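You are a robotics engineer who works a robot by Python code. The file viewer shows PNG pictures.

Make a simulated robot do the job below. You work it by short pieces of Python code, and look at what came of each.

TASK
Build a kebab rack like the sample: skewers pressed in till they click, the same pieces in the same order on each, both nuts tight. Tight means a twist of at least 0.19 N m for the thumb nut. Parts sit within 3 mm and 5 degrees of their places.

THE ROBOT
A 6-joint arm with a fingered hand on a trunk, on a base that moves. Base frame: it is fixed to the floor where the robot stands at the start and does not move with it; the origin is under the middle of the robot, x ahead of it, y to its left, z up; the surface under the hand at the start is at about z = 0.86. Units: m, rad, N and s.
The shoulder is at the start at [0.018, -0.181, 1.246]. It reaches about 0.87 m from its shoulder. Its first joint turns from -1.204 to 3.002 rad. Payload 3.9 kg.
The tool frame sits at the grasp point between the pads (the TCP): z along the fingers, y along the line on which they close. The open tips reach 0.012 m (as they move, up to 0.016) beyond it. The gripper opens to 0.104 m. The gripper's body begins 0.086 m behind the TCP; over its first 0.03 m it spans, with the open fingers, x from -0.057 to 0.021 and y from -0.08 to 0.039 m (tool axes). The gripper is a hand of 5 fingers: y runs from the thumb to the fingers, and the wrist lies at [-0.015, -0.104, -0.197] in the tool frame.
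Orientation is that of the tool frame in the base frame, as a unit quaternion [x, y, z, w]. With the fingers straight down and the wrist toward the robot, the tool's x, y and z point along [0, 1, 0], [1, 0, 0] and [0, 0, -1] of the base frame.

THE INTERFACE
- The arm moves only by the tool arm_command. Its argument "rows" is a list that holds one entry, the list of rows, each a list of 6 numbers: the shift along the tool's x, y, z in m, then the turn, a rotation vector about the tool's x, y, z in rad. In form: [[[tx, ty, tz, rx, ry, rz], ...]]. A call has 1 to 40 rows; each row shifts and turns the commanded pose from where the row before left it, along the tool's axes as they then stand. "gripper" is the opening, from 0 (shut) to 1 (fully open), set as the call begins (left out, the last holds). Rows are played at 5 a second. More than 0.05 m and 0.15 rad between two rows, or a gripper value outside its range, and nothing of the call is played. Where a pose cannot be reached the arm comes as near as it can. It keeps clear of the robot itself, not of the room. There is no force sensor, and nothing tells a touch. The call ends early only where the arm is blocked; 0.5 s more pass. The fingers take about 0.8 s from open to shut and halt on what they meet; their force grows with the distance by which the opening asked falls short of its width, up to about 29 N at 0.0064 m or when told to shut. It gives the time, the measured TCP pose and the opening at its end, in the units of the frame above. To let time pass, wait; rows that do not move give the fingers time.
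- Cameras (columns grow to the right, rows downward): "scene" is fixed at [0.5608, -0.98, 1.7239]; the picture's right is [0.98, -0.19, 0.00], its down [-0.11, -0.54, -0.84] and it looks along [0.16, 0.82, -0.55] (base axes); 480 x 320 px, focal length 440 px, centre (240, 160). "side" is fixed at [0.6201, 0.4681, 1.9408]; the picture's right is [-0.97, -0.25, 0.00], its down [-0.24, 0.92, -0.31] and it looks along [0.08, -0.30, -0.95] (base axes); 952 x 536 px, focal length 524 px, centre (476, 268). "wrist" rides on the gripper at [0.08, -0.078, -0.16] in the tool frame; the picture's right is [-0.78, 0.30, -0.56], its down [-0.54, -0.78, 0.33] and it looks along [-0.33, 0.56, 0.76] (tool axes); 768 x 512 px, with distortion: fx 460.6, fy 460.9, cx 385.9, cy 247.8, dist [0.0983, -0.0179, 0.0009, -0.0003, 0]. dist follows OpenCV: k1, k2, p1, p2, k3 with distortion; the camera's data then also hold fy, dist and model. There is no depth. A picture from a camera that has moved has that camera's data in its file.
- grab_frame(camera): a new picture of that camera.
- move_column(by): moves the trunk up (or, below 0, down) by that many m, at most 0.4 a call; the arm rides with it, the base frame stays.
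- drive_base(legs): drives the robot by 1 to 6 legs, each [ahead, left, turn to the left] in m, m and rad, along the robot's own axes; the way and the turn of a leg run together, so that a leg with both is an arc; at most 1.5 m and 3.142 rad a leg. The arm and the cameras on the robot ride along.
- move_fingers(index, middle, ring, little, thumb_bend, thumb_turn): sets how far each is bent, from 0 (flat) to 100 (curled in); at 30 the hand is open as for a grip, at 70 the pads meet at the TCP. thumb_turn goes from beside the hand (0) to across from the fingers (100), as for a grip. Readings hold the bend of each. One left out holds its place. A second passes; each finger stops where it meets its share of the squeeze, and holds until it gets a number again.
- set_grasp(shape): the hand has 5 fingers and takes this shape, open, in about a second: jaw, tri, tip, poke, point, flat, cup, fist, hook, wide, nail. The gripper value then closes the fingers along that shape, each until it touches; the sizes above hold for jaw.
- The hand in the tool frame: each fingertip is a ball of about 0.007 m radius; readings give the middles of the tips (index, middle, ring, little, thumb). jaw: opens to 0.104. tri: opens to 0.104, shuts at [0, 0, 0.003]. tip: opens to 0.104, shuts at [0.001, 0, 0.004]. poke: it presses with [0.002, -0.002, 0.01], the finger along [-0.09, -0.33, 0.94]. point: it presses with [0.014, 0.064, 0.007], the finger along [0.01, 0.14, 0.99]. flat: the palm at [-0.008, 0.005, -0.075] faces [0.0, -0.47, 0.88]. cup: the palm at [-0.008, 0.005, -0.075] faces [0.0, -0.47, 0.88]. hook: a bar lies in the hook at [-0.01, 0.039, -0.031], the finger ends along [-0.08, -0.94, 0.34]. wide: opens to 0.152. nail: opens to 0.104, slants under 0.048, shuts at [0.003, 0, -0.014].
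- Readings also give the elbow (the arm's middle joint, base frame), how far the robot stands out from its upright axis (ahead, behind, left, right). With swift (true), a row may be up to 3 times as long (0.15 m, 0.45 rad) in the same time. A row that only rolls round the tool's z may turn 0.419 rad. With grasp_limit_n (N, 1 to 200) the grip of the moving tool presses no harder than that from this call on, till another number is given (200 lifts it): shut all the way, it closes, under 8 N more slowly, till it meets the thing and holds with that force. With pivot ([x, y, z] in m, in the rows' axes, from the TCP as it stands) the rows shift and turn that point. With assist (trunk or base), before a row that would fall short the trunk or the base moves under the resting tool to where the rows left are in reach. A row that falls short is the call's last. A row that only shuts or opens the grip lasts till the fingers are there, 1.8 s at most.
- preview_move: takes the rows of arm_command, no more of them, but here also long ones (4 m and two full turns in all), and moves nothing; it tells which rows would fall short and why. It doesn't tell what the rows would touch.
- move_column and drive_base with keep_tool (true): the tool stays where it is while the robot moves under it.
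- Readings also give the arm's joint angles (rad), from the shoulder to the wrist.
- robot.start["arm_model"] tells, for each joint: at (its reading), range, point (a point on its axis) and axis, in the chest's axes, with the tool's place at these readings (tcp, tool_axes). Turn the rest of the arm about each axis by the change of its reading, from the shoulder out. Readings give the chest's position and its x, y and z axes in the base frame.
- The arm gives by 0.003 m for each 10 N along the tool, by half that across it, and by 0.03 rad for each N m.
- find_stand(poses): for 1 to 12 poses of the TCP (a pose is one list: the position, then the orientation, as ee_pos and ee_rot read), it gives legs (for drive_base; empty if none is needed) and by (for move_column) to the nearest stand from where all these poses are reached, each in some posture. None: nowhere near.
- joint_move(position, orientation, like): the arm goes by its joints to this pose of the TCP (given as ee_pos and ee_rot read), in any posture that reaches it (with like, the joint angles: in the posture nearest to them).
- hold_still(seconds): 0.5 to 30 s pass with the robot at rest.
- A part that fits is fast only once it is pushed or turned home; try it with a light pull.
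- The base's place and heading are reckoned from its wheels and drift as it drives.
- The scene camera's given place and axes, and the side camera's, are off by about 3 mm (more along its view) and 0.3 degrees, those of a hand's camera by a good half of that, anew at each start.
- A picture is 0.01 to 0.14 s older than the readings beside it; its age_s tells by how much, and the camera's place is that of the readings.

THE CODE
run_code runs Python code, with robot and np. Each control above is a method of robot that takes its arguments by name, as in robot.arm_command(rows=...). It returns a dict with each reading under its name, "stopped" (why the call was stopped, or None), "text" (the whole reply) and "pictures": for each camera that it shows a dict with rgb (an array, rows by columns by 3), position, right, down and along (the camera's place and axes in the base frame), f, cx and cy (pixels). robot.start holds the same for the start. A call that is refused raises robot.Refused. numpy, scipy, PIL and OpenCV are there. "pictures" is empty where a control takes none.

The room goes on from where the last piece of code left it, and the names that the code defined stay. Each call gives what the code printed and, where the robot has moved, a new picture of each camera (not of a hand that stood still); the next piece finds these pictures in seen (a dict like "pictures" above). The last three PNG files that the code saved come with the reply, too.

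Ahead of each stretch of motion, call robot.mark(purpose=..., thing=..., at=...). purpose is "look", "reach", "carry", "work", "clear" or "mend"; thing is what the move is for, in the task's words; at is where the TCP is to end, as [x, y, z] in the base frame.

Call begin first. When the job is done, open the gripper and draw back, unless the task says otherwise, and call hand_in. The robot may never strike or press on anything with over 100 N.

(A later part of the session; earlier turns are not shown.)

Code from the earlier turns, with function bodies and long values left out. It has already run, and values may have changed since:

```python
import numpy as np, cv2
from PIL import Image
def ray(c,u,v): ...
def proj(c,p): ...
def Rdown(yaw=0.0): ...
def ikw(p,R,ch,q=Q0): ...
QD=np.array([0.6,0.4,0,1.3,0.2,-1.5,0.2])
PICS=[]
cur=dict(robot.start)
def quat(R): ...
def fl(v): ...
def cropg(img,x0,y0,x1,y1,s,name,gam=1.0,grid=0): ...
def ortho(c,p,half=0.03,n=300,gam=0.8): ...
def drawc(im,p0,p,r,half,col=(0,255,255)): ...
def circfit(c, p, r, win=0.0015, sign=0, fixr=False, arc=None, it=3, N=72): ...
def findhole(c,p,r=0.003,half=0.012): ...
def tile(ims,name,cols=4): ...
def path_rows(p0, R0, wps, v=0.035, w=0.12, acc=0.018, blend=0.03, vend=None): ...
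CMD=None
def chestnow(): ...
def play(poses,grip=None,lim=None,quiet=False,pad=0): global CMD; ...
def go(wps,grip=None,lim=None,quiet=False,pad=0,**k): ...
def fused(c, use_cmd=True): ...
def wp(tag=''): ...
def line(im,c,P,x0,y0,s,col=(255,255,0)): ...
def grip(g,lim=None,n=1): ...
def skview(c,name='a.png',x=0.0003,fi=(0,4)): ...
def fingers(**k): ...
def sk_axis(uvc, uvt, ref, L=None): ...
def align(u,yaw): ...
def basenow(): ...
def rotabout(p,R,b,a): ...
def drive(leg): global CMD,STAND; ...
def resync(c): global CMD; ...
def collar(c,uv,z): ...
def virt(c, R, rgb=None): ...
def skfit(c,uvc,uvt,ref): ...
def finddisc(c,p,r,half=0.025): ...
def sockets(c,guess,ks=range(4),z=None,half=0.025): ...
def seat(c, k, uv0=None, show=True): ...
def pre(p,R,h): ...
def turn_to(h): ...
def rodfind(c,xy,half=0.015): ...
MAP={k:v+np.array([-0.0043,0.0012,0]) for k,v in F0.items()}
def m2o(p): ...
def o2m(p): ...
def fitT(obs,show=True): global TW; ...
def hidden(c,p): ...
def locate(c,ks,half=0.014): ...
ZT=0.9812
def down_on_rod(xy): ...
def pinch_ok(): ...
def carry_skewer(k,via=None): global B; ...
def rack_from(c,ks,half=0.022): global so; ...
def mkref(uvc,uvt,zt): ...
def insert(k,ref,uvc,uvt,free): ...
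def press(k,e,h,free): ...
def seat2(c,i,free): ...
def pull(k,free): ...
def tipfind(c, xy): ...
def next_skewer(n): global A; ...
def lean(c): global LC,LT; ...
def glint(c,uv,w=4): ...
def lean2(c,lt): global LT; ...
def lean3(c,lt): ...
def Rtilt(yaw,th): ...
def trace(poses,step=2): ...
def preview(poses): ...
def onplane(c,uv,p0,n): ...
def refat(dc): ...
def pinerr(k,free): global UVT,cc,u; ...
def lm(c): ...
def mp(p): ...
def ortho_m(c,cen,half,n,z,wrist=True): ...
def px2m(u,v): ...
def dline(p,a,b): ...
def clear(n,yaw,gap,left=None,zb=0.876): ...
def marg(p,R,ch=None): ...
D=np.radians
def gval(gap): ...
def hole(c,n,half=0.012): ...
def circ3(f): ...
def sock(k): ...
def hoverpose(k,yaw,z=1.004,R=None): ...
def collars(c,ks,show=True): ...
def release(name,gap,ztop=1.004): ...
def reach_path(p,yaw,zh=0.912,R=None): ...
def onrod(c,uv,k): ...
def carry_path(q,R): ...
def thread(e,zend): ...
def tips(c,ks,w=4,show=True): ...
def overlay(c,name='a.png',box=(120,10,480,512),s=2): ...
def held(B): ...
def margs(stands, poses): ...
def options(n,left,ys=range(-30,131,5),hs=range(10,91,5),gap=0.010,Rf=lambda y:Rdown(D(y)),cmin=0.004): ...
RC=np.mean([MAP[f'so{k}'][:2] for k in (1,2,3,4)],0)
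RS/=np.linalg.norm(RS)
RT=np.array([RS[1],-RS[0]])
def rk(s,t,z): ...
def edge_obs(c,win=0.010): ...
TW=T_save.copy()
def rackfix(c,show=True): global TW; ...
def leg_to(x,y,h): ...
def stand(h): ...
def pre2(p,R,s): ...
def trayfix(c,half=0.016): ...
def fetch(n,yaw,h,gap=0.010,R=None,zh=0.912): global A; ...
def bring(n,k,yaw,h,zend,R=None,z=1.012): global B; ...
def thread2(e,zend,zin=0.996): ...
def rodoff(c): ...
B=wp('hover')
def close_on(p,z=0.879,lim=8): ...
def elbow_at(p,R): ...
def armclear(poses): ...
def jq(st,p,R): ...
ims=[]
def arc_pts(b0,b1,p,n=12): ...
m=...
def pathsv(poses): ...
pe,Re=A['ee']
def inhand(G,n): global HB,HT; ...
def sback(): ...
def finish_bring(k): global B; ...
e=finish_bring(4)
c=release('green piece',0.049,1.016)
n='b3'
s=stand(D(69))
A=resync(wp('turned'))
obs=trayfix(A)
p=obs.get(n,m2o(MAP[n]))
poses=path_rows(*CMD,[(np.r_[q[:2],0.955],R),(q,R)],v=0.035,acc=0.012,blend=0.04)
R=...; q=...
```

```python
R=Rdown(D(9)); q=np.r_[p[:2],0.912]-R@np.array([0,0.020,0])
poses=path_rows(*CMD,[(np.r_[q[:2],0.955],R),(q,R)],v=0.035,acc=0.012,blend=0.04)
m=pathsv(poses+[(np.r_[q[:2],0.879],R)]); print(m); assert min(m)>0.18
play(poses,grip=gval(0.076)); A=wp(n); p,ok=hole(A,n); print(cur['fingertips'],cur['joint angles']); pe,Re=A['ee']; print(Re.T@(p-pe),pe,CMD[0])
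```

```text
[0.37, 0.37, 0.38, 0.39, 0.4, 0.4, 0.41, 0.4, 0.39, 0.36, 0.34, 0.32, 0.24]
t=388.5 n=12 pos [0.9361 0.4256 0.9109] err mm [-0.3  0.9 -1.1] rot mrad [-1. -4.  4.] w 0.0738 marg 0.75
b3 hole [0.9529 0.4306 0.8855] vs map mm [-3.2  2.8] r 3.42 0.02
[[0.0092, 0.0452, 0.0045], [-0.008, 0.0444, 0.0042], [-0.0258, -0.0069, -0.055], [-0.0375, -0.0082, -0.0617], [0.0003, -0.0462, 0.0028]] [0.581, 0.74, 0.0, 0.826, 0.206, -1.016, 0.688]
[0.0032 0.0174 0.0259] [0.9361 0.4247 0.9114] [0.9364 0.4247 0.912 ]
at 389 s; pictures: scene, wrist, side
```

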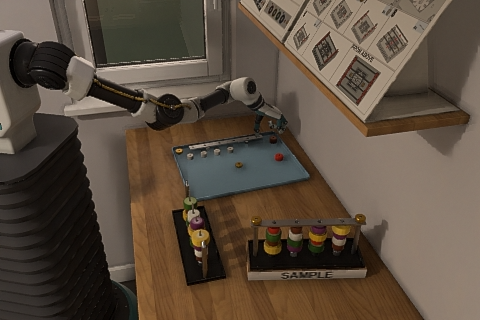

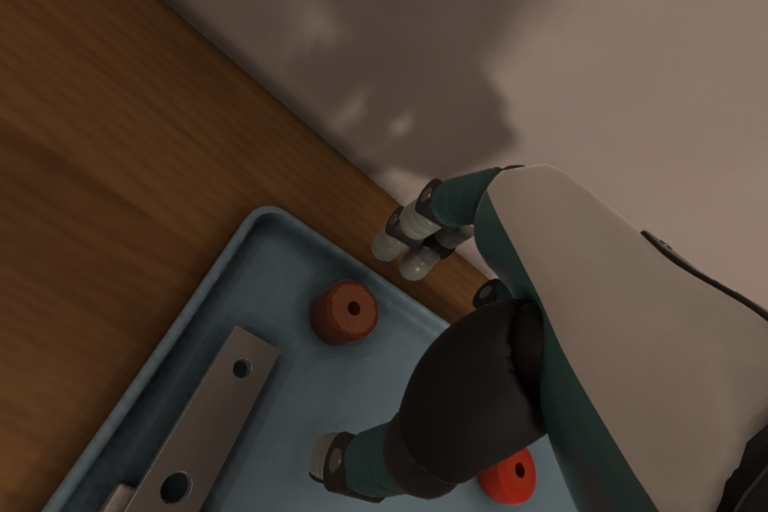

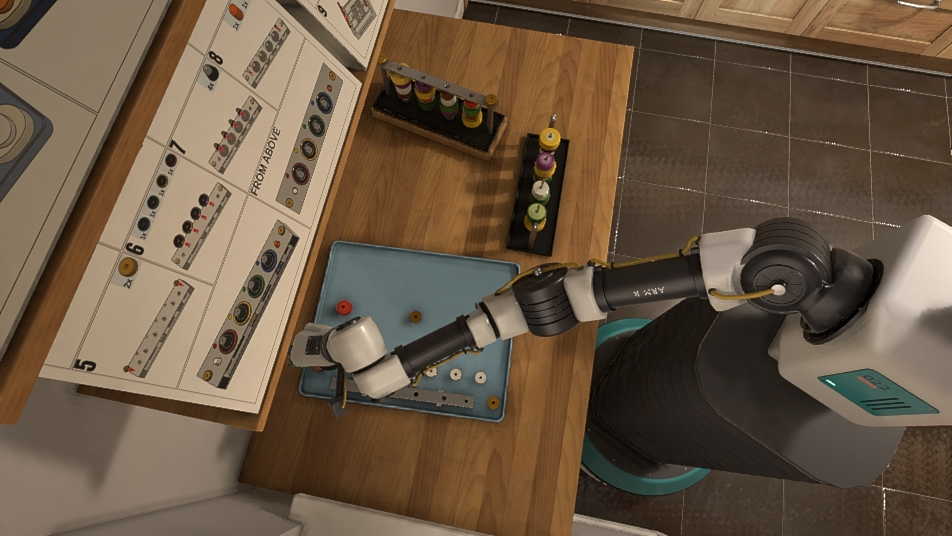

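```python
MAP['b3'][2]=0.8847; p,ok=hole(A,'b3')
q=CMD[0]+(np.r_[p[:2],0]-Re@np.array([0.0008,0.0192,0])-pe)*[1,1,0]; q[2]=0.8857+0.6*(CMD[0][2]-pe[2])
go([(np.r_[q[:2],0.9],CMD[1]),(q,CMD[1])],v=0.010,acc=0.005,blend=0.004)
robot.mark(purpose='work',thing='brown piece',at=fl(q))
grip(gval(0.038),n=2); A=wp('raked'); p2_,rr,e_=findhole(A,np.r_[A['ee'][0][:2],0.8847],0.0035,0.014); ht=A['ee'][1].T@(p2_-A['ee'][0]); print(ht,rr,cur['fingertips'])
assert abs(rr-0.0035)<0.0003 and abs(ht[0])<0.004 and -0.006<ht[1]<0.006
robot.mark(purpose='reach',thing='brown piece',at=fl(CMD[0]-[0,0,0.0065]))
go([(CMD[0]-[0,0,0.0068],CMD[1])],v=0.005,acc=0.004)
grip(0,8); G=wp('grasp'); inhand(G,'b3')
q,R=hoverpose(3,36,1.015); s=sback(); p_,R_=pre2(q,R,s); p0=CMD[0]
poses=path_rows(*CMD,[(p0+[-0.004,0.0,0.05],CMD[1]),(p_,R_)],v=0.035,acc=0.012,blend=0.04); print(p_,pathsv(poses),armclear(poses))
```

```text
b3 hole [0.9533 0.4304 0.8847] vs map mm [-2.8  2.6] r 3.44 0.02
t=390.0 n=4 pos [0.934  0.426  0.8855] err mm [-0.7 -0.5 -0.6] rot mrad [ 0. -6.  6.] w 0.0738 marg 0.6
t 391.7 w 0.0367 [55.0, 56.0, 95.0, 96.0, 56.0, 100.0] [0.0088, 0.0265, 0.0037] [-0.009, 0.0253, 0.0033] [0.0007, -0.0263, 0.0027] err [-0.4  0.1  0. ]
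[0.0007 0.0021 0.0009] 0.0034851272836945893 [[0.0088, 0.0265, 0.0037], [-0.009, 0.0253, 0.0033], [-0.0258, -0.0069, -0.055], [-0.0359, -0.0083, -0.0621], [0.0007, -0.0263, 0.0027]]
t=392.4 n=2 pos [0.9342 0.4272 0.8794] err mm [-0.5  0.7  0.1] rot mrad [-1. -4.  6.] w 0.037 marg 0.56
t 393.6 w 0.0242 [61.0, 61.0, 97.0, 97.0, 61.0, 100.0] [0.009, 0.0191, 0.0037] [-0.0091, 0.0191, 0.0037] [-0.0001, -0.019, 0.0032] err [-0.7  0.7  0. ]
in tool [-0.0001 -0.0015 -0.0051] -> [-0.0002 -0.0014 -0.0048] r 3.47 0.04 fingers [-0.0001  0.0011] 0.0131 bottom 0.0144
[0.8819 0.432  1.015 ] [0.27, 0.33, 0.38, 0.39, 0.39, 0.38, 0.36, 0.34, 0.32, 0.31, 0.3, 0.29] 0.19298218564099962
at 394 s; pictures: scene, wrist, side
```

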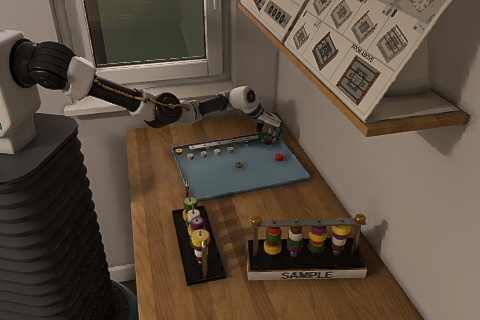

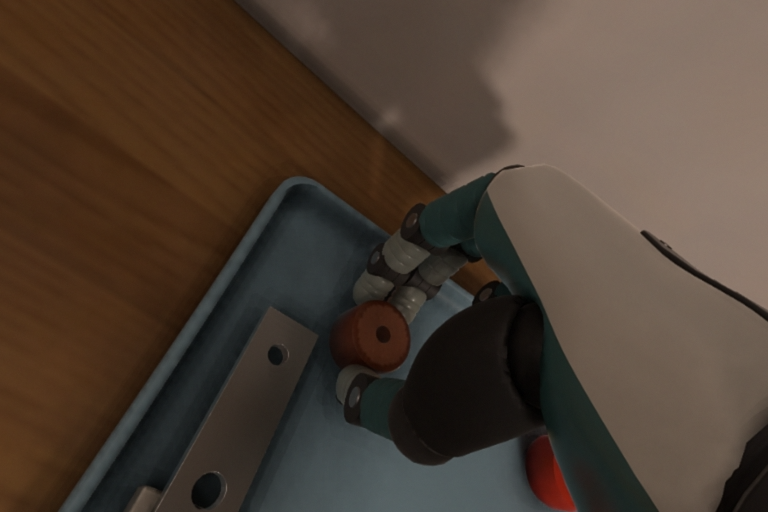

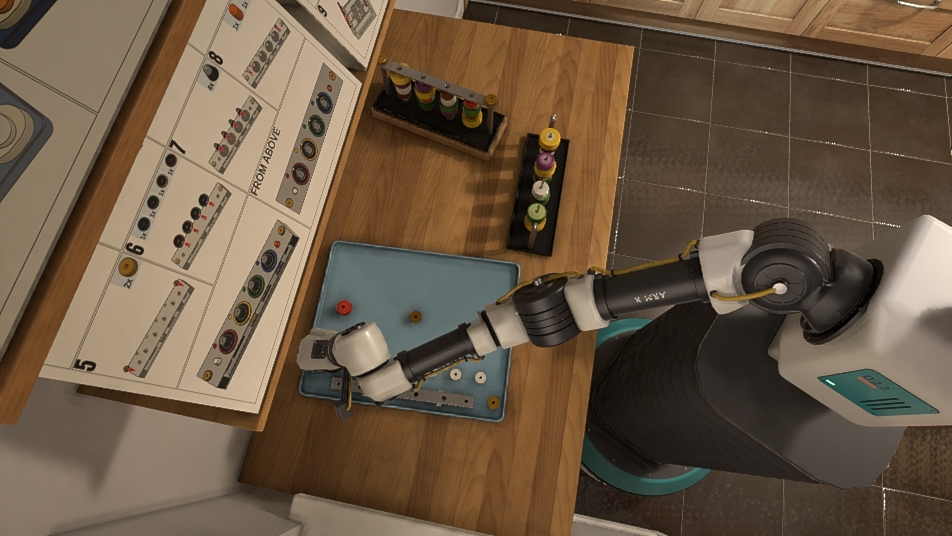

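```python
robot.mark(purpose='carry',thing='brown piece',at=fl(np.r_[q[:2],0.961]))
play(poses); drive(leg_to(*s)); e=finish_bring(3); print(CMD[0])
im=cropg(B['rgb'],180,130,440,500,2,None,0.7,0)
for k in (2,3,4): line(im,B,[np.r_[sock(k)[:2],0.945],np.r_[sock(k)[:2],ZT]],180,130,2)
Image.fromarray(im).save('a.png')
```

```text
t=396.5 n=12 pos [0.8806 0.4313 1.0148] err mm [-1.3 -0.7 -0.2] rot mrad [ 0. -0.  3.] w 0.022 marg 0.64
t 399.2 base [-0.1502  0.1869  0.67  ] pos [ 0.6073 -0.0354  1.0142] err [-3.5 -1.4 -0.8] rot [-3. -1.  3.]
rack TW [-2.4  0.4 18.4] inliers {'far': 12, 'near': 31, 'end1': 20} of 66
tip 4 [283.9 242.3] [ 0.05 -0.13]
hole [ 0.6067 -0.0366  1.0191] shift in hand mm [ 0.13 -0.17 -0.  ] 3.49 0.03
err mm [4.5037 0.3161] [0.0096, 0.0177, 0.0037] [0.0001, -0.0198, 0.0028]
[ 0.6079 -0.0356  1.0142]
at 399 s; pictures: scene, wrist, side, a.png
```

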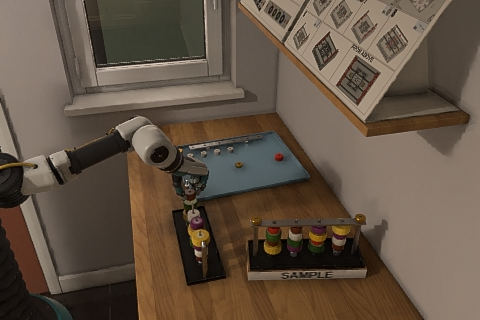

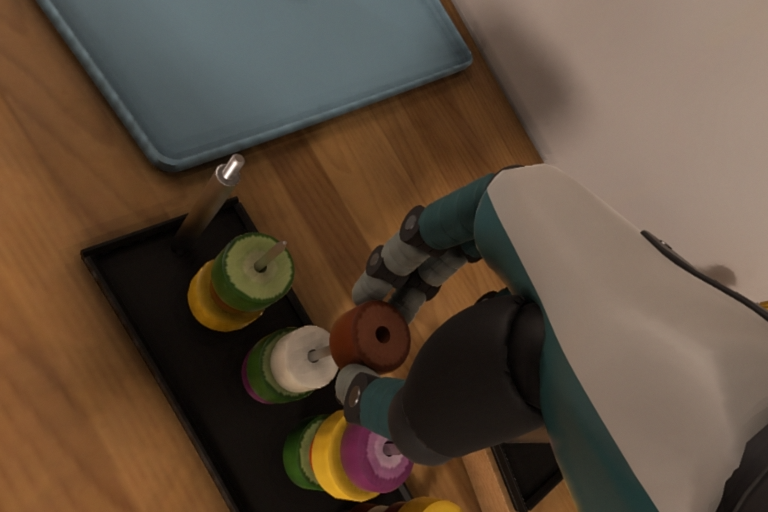

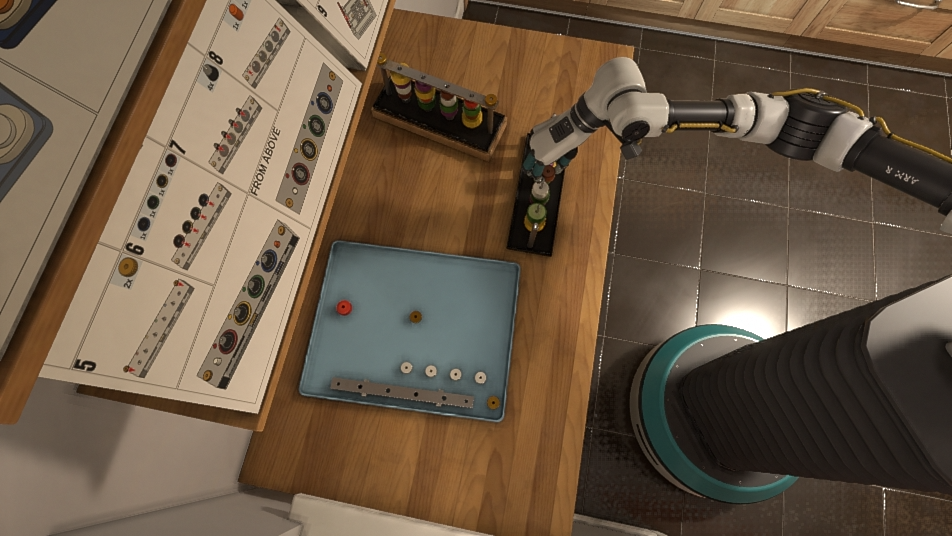

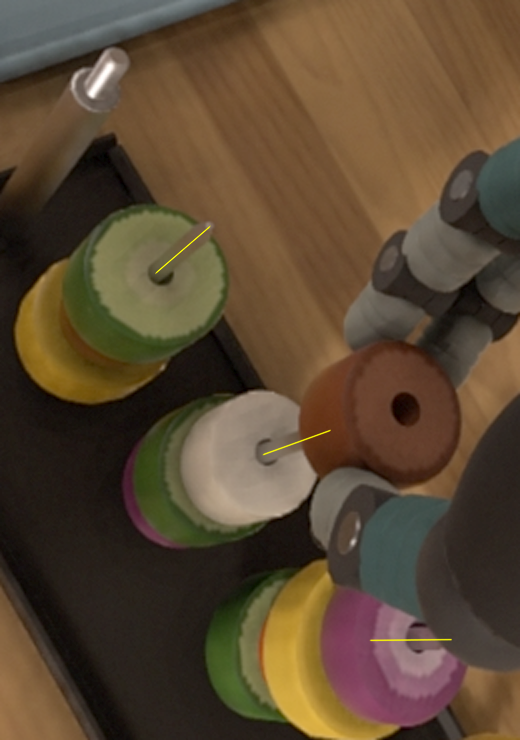

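```python
c=thread2(e+[0,-0.0001,0],0.9612,0.996)
print(np.round(margs([(0.118,0.23,D(h_),0.06) for h_ in (54,58,62)],[(np.r_[MAP['r1'][:2],0.879],Rdown(D(y))) for y in (10,20,30)]),2))
```

```text
t=401.0 n=8 pos [ 0.6123 -0.0339  0.9612] err mm [-0.1  1.5  0. ] rot mrad [-2.  3. -1.] w 0.0224 marg 0.86
[[0.0096, 0.0177, 0.0037], [-0.0091, 0.0191, 0.0037], [-0.025, -0.0038, -0.0651], [-0.0368, -0.0063, -0.0703], [0.0001, -0.0198, 0.0028]] None
[[0.2  0.17 0.04]
 [0.28 0.26 0.19]
 [0.32 0.29 0.25]]
at 401 s; pictures: scene, wrist, side
```

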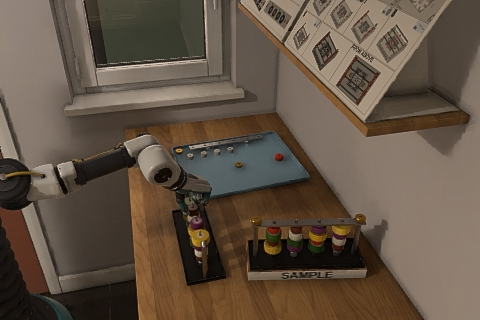

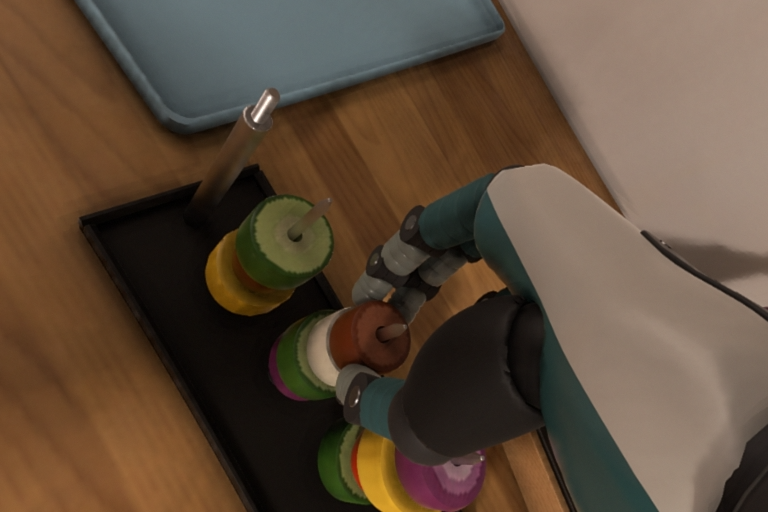

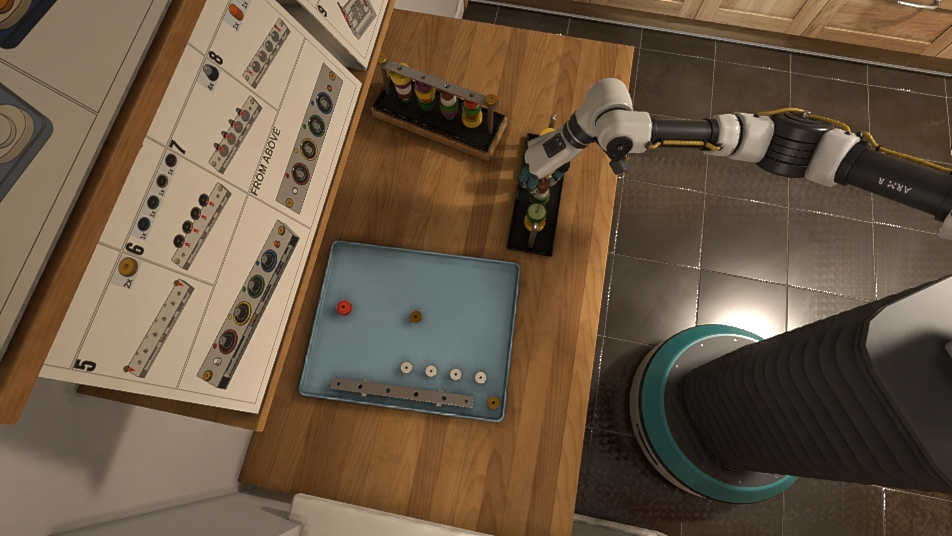

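```python
c=release('brown piece',0.041,1.016); cropg(c['rgb'],180,200,480,500,2,'a.png',0.7,20); rackfix(c)
n='r1'; R=Rdown(D(18)); MAP['r1'][2]=0.8845
robot.mark(purpose='reach',thing='red piece',at=fl(np.r_[m2o(MAP[n])[:2],0.879]))
drive(leg_to(*stand(D(60)))); A=resync(wp('turned')); obs=trayfix(A)
p=obs.get(n,m2o(MAP[n])+[-0.003,0.002,0]); q=np.r_[p[:2],0.912]-R@np.array([0,-0.0022,0])
poses=path_rows(*CMD,[(np.r_[q[:2],0.955],R),(q,R)],v=0.035,acc=0.012,blend=0.04)
m=pathsv(poses+[(np.r_[q[:2],0.879],R)]); print(m); assert min(m)>0.14
play(poses,grip=gval(0.042)); A=wp(n); p,ok=hole(A,n)
```

```text
t=403.4 n=6 pos [ 0.6122 -0.0359  1.0163] err mm [-0.2 -0.5  0.3] rot mrad [ 0.  2. -1.] w 0.0398 marg 0.86
rack TW [-2.5 -0.4 19.5] inliers {'far': 11, 'near': 29, 'end1': 20} of 64
t 405.9 base [0.1123 0.2292 1.056 ] pos [0.9057 0.3118 1.0143] err [ 3.3  1.6 -1.7] rot [-0.  4. -3.]
TW [ 0.3  1.6 21. ] {'r1': [-0.3, 0.3], 'h3': [0.7, 0.2], 'h4': [0.4, -0.1], 'h5': [-0.6, -0.3]}
[0.3, 0.31, 0.33, 0.35, 0.37, 0.38, 0.37, 0.36, 0.34, 0.28]
t=408.2 n=9 pos [0.9453 0.3117 0.9131] err mm [-2.2 -0.2  1.1] rot mrad [3. 0. 2.] w 0.0404 marg 0.84
r1 hole [0.9454 0.3135 0.8845] vs map mm [-0.3  2.5] r 3.5 0.03
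at 408 s; pictures: scene, wrist, side, a.png
```

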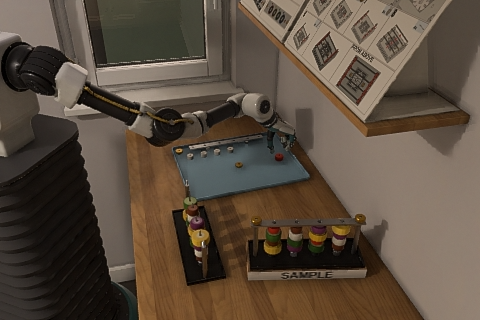

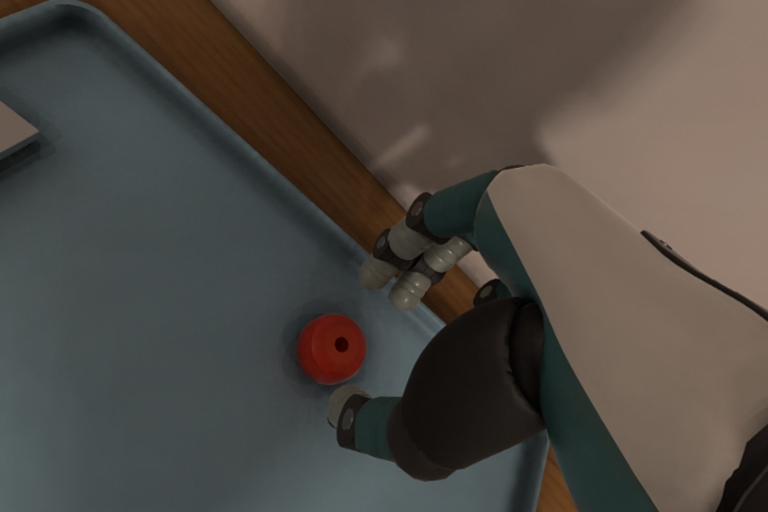

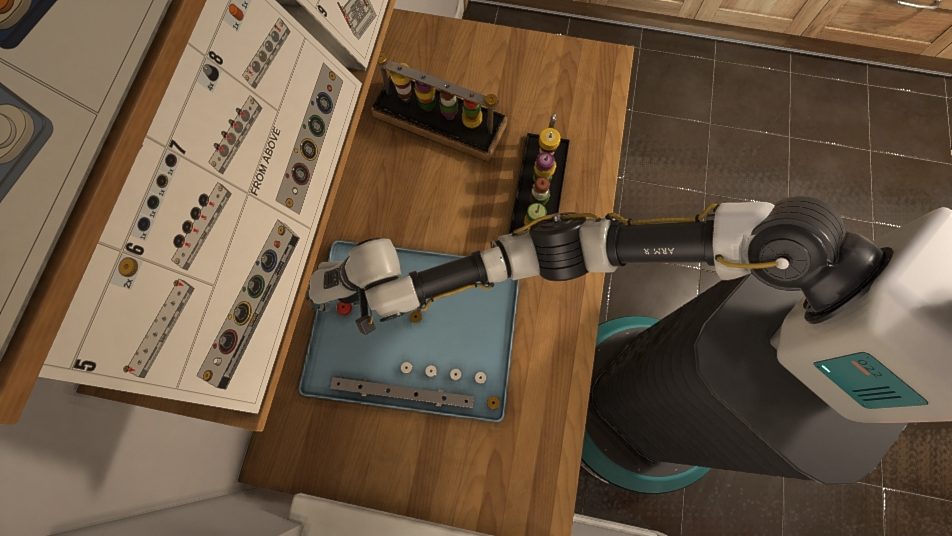

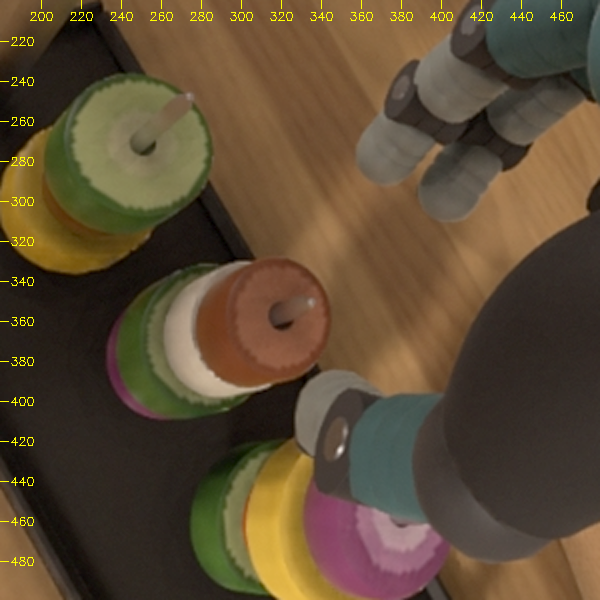

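```python
print('tops',onrod(c,(320,357),3),onrod(c,(251,270),4))
G=close_on(p,0.8787); inhand(G,'r1')
q,R=hoverpose(4,34,1.015); s=sback(); p_,R_=pre2(q,R,s); p0=CMD[0]
poses=path_rows(*CMD,[(p0+[-0.004,0.0,0.05],CMD[1]),(p_,R_)],v=0.035,acc=0.012,blend=0.04); m=pathsv(poses); print(p_,m,armclear(poses)); assert min(m)>0.15
robot.mark(purpose='carry',thing='red piece',at=fl(np.r_[q[:2],0.959]))
play(poses); drive(leg_to(*s)); e=finish_bring(4); print(CMD[0])
im=cropg(B['rgb'],180,230,440,500,3,None,0.7,0)
for k in (3,4): line(im,B,[np.r_[sock(k)[:2],0.945],np.r_[sock(k)[:2],ZT]],180,230,3)
Image.fromarray(im).save('a.png')
```

```text
tops 0.9598202556457835 0.9398625819693631
t=409.4 n=4 pos [0.9478 0.315  0.8775] err mm [-0.7  1.1 -1.1] rot mrad [3. 0. 2.] w 0.0404 marg 0.65
t 411.0 w 0.0244 [62.0, 61.0, 98.0, 99.0, 59.0, 100.0] [0.0095, 0.0183, 0.0039] [-0.0081, 0.0189, 0.0048] [-0.0005, -0.0213, 0.0029] err [-0.6  0.7 -1.2]
in tool [-0.0003 -0.003  -0.0061] -> [-0.0003 -0.003  -0.0061] r 3.51 0.03 fingers [ 0.0007 -0.0004] 0.0139 bottom 0.0132
[0.8766 0.3626 1.015 ] [0.29, 0.34, 0.39, 0.4, 0.4, 0.4, 0.38, 0.38, 0.37] 0.16042769349644498
t=413.8 n=9 pos [0.8759 0.3632 1.0161] err mm [-0.7  0.6  1.1] rot mrad [-1.  3. -2.] w 0.0244 marg 0.72
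t 415.9 base [-0.1436  0.1736  0.689 ] pos [0.6164 0.0284 1.0135] err [-1.4  4.5 -1.5] rot [ 1.  6. -4.]
rack TW [ 0.5  4.1 23.3] inliers {'far': 6, 'near': 10, 'end1': 30} of 58
tip 3 [397.1 461.5] [ 0.29 -0.99]
hole [0.6145 0.0257 1.0203] shift in hand mm [-0.15  0.16 -0.  ] 3.5 0.02
err mm [-3.9198  0.2227] [0.0095, 0.0183, 0.0039] [-0.0005, -0.0213, 0.0029]
[0.6166 0.0276 1.0141]
at 416 s; pictures: scene, wrist, side, a.png
```

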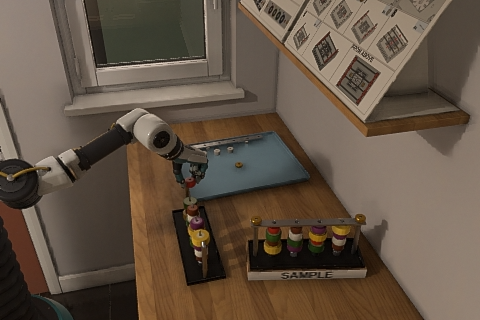

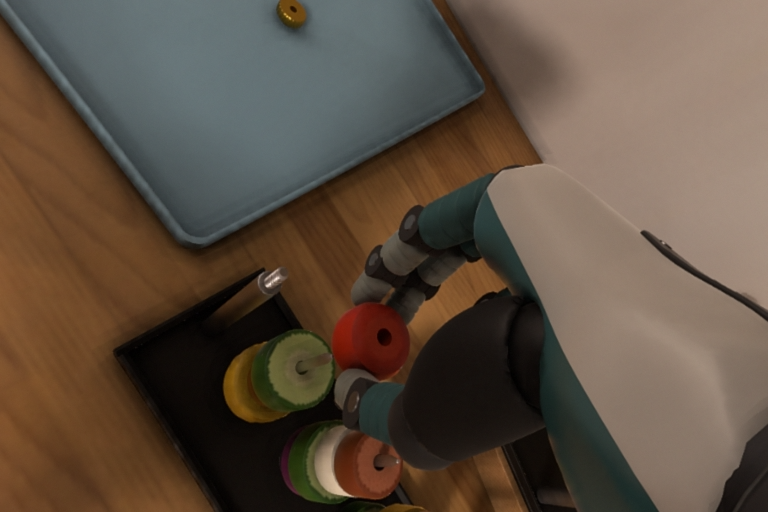

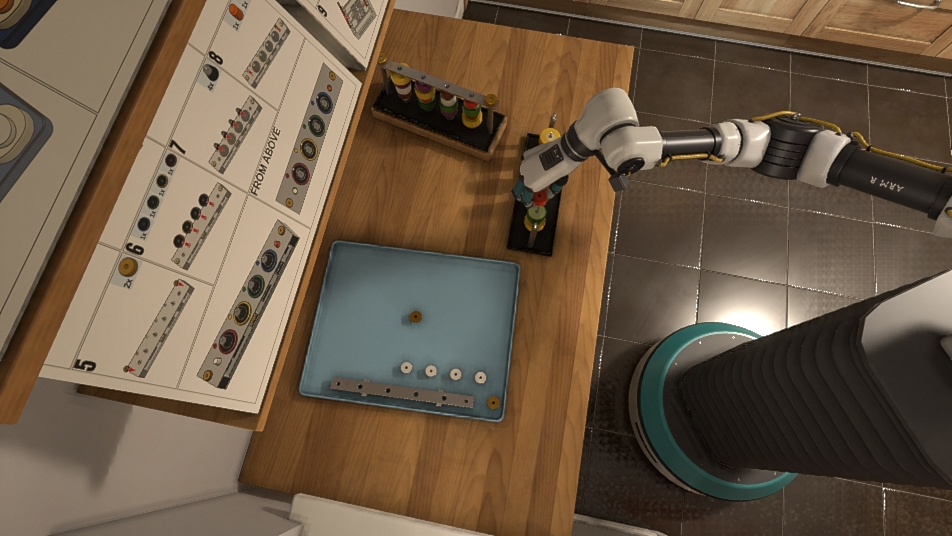

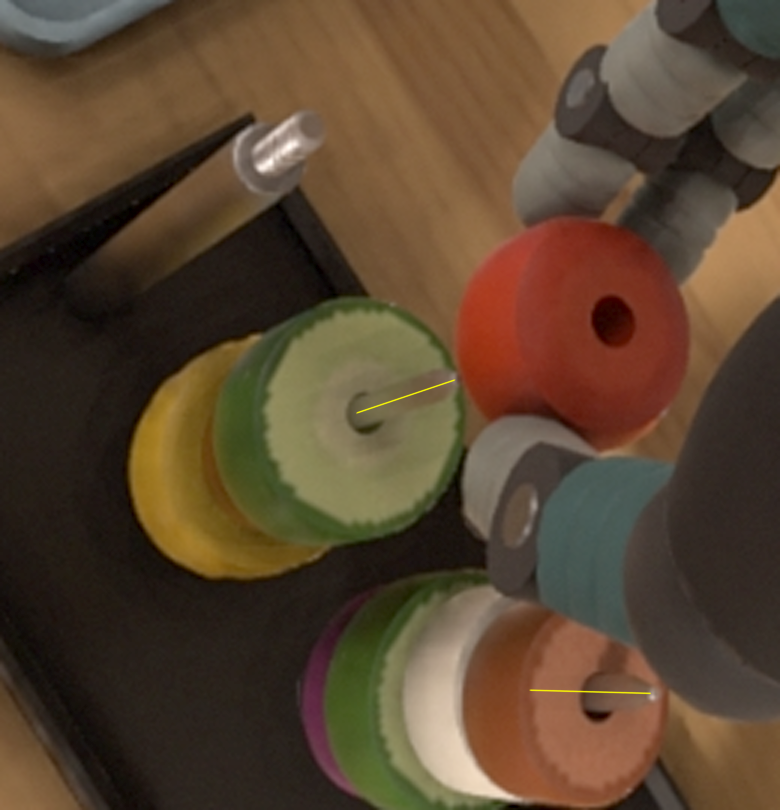

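```python
c=thread2(e+[0.0002,-0.0002,0],0.9585,0.995)
```

```text
t=417.9 n=8 pos [0.6092 0.0279 0.9601] err mm [-3.7  0.3  1.6] rot mrad [-1. -0.  3.] w 0.0246 marg 0.81
[[0.0095, 0.0183, 0.0039], [-0.0081, 0.0189, 0.0048], [-0.0251, -0.0042, -0.0647], [-0.0369, -0.0051, -0.0709], [-0.0005, -0.0213, 0.0029]] None
at 418 s; pictures: scene, wrist, side
```

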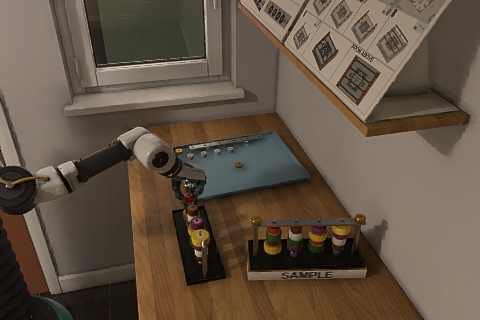

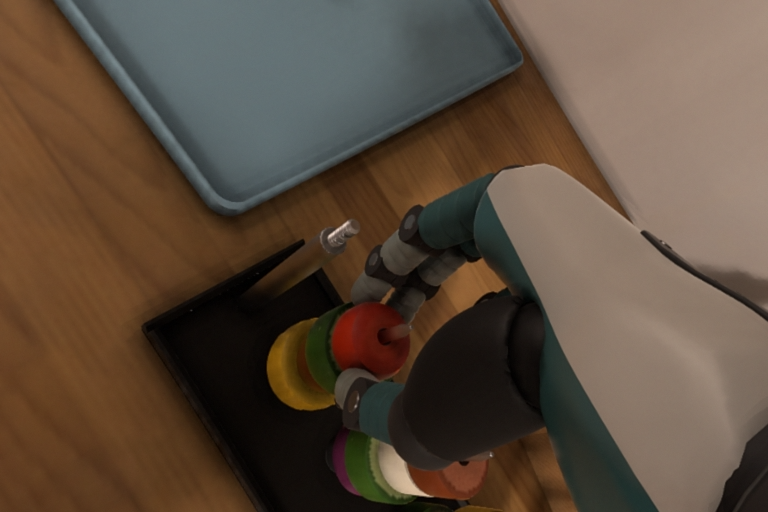

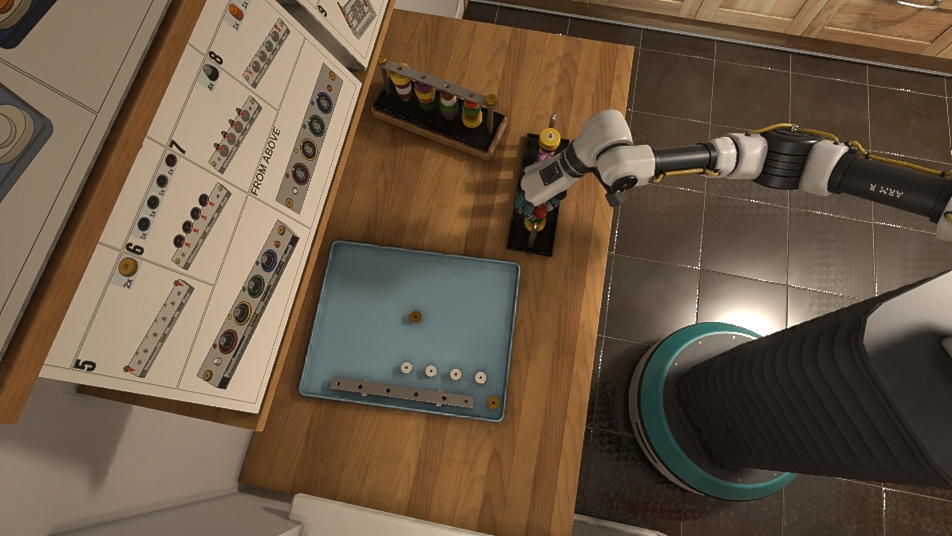

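```python
print([(i,t_) for i,(t_,c_) in enumerate(PICS) if t_ in ('g2','p2','p3','r2','b3','w2','down')])
def pic(tag,k=-1): return fused([c_ for t_,c_ in PICS if t_==tag][k])
a=cropg(pic('g2')['rgb'],60,0,300,100,5,None,0.7,20); b=cropg(pic('p3')['rgb'],90,100,330,260,5,None,0.7,20)
tile([a,b],'a.png',1)
dn=[c_ for t_,c_ in PICS if t_=='down']
tile([cropg(dn[3]['rgb'],370,145,450,215,8,None,0.8,10),cropg(dn[1]['rgb'],490,425,570,495,8,None,0.8,10),cropg(dn[4]['rgb'],290,0,370,70,8,None,0.8,10),cropg(PICS[69][1]['rgb'],205,270,285,340,8,None,0.8,10)],'b.png',2)
```

```text
[(79, 'down'), (84, 'down'), (89, 'down'), (94, 'down'), (97, 'p3'), (100, 'down'), (102, 'g2'), (105, 'down'), (108, 'r2'), (111, 'down'), (117, 'down'), (120, 'p2'), (123, 'down'), (129, 'down'), (132, 'w2'), (135, 'down'), (141, 'down'), (147, 'down'), (154, 'down'), (157, 'b3'), (161, 'down'), (167, 'down')]
at 418 s; pictures: a.png, b.png
```

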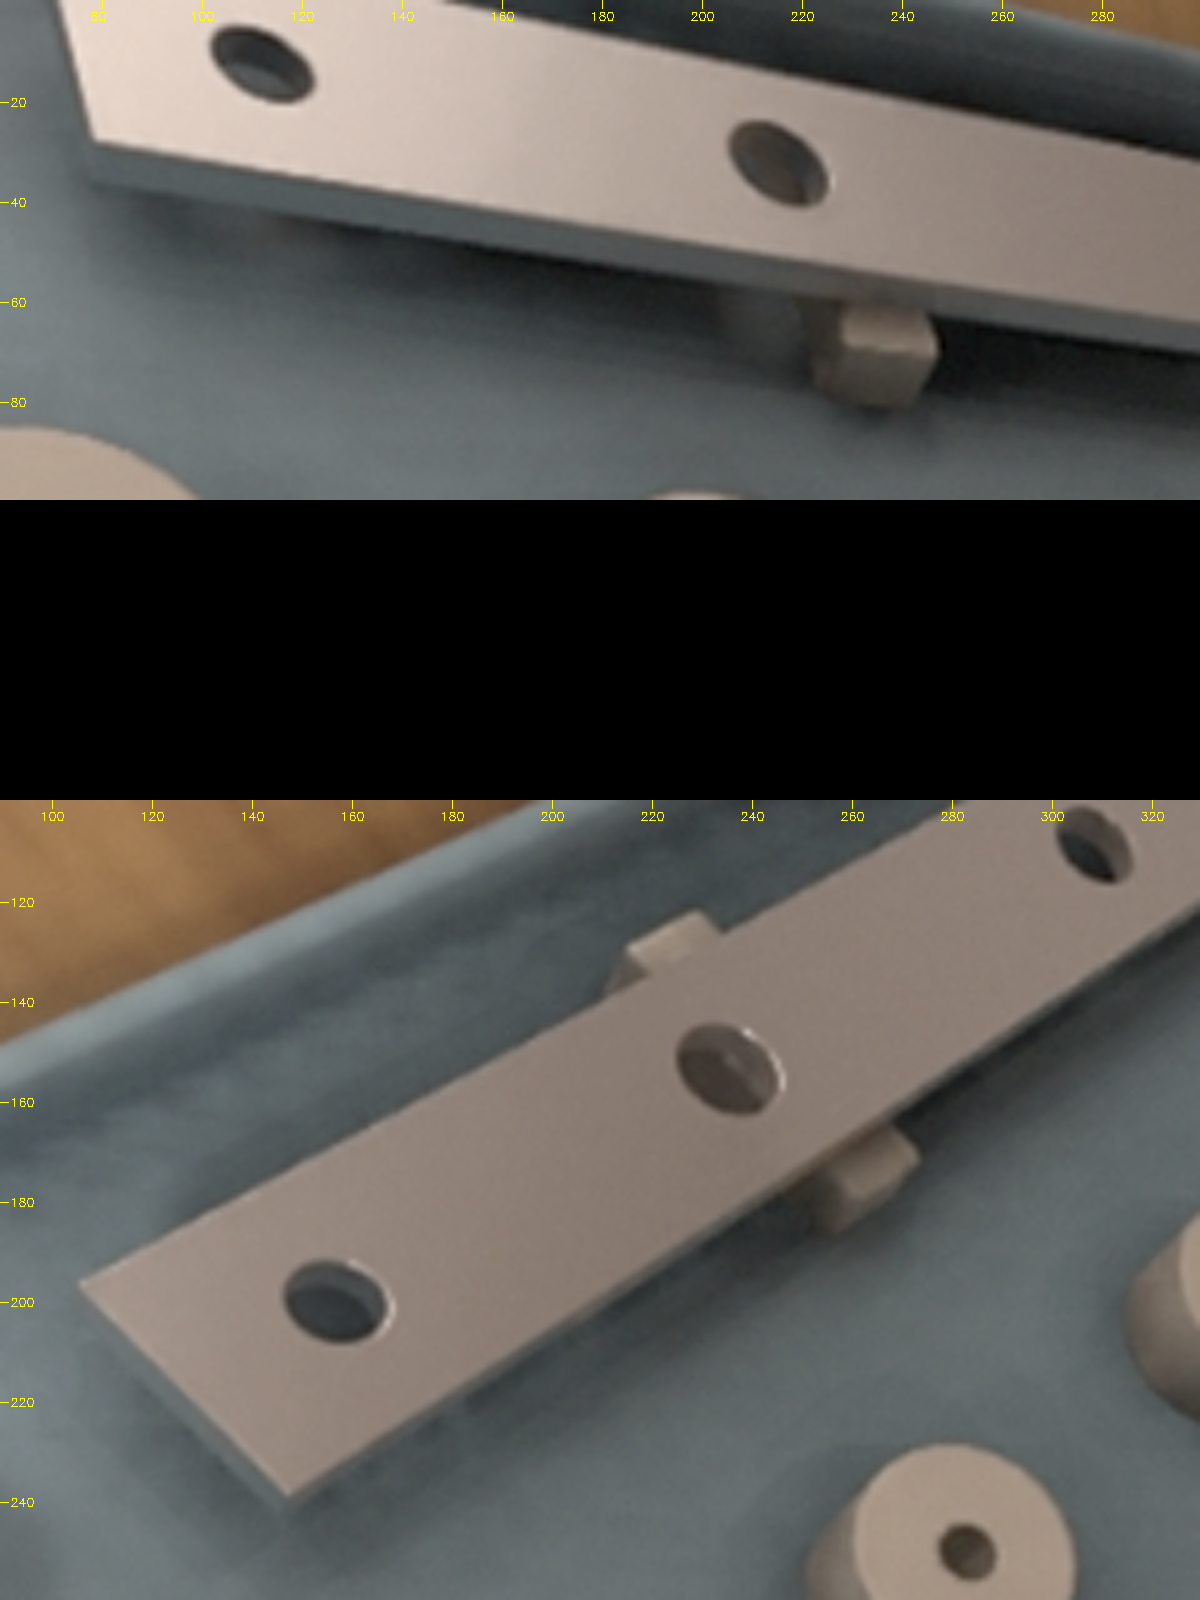

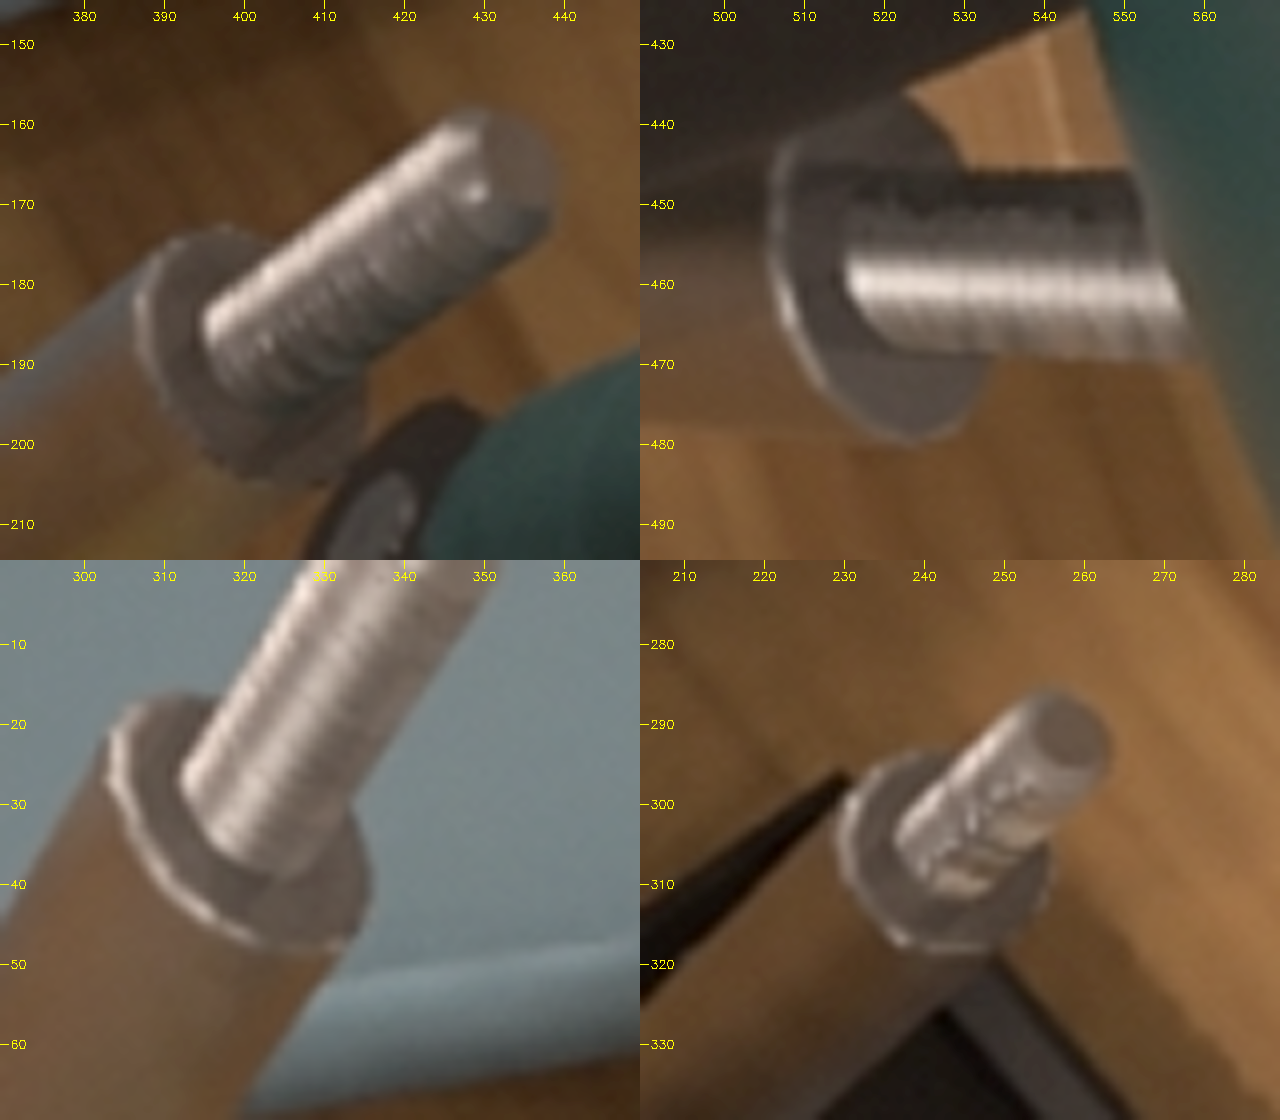

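```python
T_now=TW.copy()
def cam_m(c):
    o=m2o(np.zeros(3)); M=np.stack([m2o(e_)-o for e_ in np.eye(3)],1); d=dict(c); d['position']=M.T@(c['position']-o)
    for k in('right','down','along'): d[k]=M.T@c[k]
    return d
CM={}; TW=np.array([-0.0007,-0.0003,0.0065])
for i,(t_,raw) in enumerate(PICS):
    if i>=69 and t_ in('hover','released','so','pulled','on','down'):
        c_=fused(raw); Tb=TW.copy()
        try: rackfix(c_,False); CM[i]=cam_m(c_)
        except Exception as ex: TW=Tb
TW=T_now.copy(); print(list(CM))
def tri_rays(rs):
    A_=np.zeros((3,3)); b=np.zeros(3)
    for o,d in rs: d=d/np.linalg.norm(d); M=np.eye(3)-np.outer(d,d); A_+=M; b+=M@o
    x=np.linalg.solve(A_,b); return x,np.array([np.linalg.norm(np.cross(x-o,d/np.linalg.norm(d))) for o,d in rs])
X1=rk(0.128,0,0.970)
for it in range(3):
    rs=[];rr_=[];ims=[]
    for i,c_ in CM.items():
        if hidden(c_,X1) or hidden(c_,X1+[0,0,0.016]): continue
        p_,r_,e_=circfit(c_,X1,0.005,0.0012 if it==0 else 0.0007,0,fixr=(it==0)); 
        if e_<0.16: rs.append(ray(c_,*proj(c_,p_))); rr_.append(r_); ims.append(drawc(ortho(c_,X1,0.012,160,0.7),X1,p_,r_,0.012))
    x,res=tri_rays(rs); k=res<np.percentile(res,70); X1,res=tri_rays([r for r,k_ in zip(rs,k) if k_]); print(len(rs),X1,'s,t',(X1[:2]-RC)@RS,(X1[:2]-RC)@RT,'r',np.median(rr_),np.round(res.max()*1000,2))
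tile(ims[:30],'a.png',8)
```

```text
[69, 73, 77, 78, 79, 80, 83, 85, 88, 90, 93, 94, 95, 99, 100, 101, 104, 105, 106, 110, 111, 112, 116, 117, 118, 122, 124, 128, 129, 130, 134, 135, 136, 140, 142, 146, 147, 148, 153, 154, 155, 160, 161, 162, 166, 167]
Traceback (most recent call last):
  File "code173", line 24, in <module>
    x,res=tri_rays(rs); k=res<np.percentile(res,70); X1,res=tri_rays([r for r,k_ in zip(rs,k) if k_]); print(len(rs),X1,'s,t',(X1[:2]-RC)@RS,(X1[:2]-RC)@RT,'r',np.median(rr_),np.round(res.max()*1000,2))
          ~~~~~~~~^^^^
  File "code173", line 16, in tri_rays
    x=np.linalg.solve(A_,b); return x,np.array([np.linalg.norm(np.cross(x-o,d/np.linalg.norm(d))) for o,d in rs])
numpy.linalg.LinAlgError: Singular matrix
at 418 s; pictures: none, as the robot has not moved
```

```python
sh={94:(401.2,189.0),69:(242.7,306.0),100:(319.5,32.3)}; tp={94:(433.2,164.7),69:(257.7,291.5)}
ims=[]
for i in (77,73,104,167,161,84,88,93):
    for nm,X in (('p1',rk(0.128,0,0.978)),('p0',rk(-0.128,0,0.978))):
        if i in CM:
            u,v=proj(CM[i],X)
            if 30<u<738 and 30<v<482 and (nm=='p1' or i in (84,88)):
                u,v=int(u),int(v); im=cropg(CM[i]['rgb'],u-30,v-30,u+30,v+30,7,None,0.8,10); cv2.putText(im,f'{i}{nm}',(300,410),0,0.7,(0,255,0),2); ims.append(im)
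tile(ims,'a.png',4)
for d_ in (sh,tp):
    x,res=tri_rays([ray(CM[i],*uv) for i,uv in d_.items()]); print(x,(x[:2]-RC)@RS,(x[:2]-RC)@RT,res*1000)
```

```text
[0.6021 0.0529 0.9684] 0.12823297072906742 -0.00010153662428554199 [0.0514 0.047  0.072 ]
[0.6023 0.0531 0.9848] 0.12838933644074377 0.00018364086212205167 [0.0622 0.0622]
at 418 s; pictures: a.png
```

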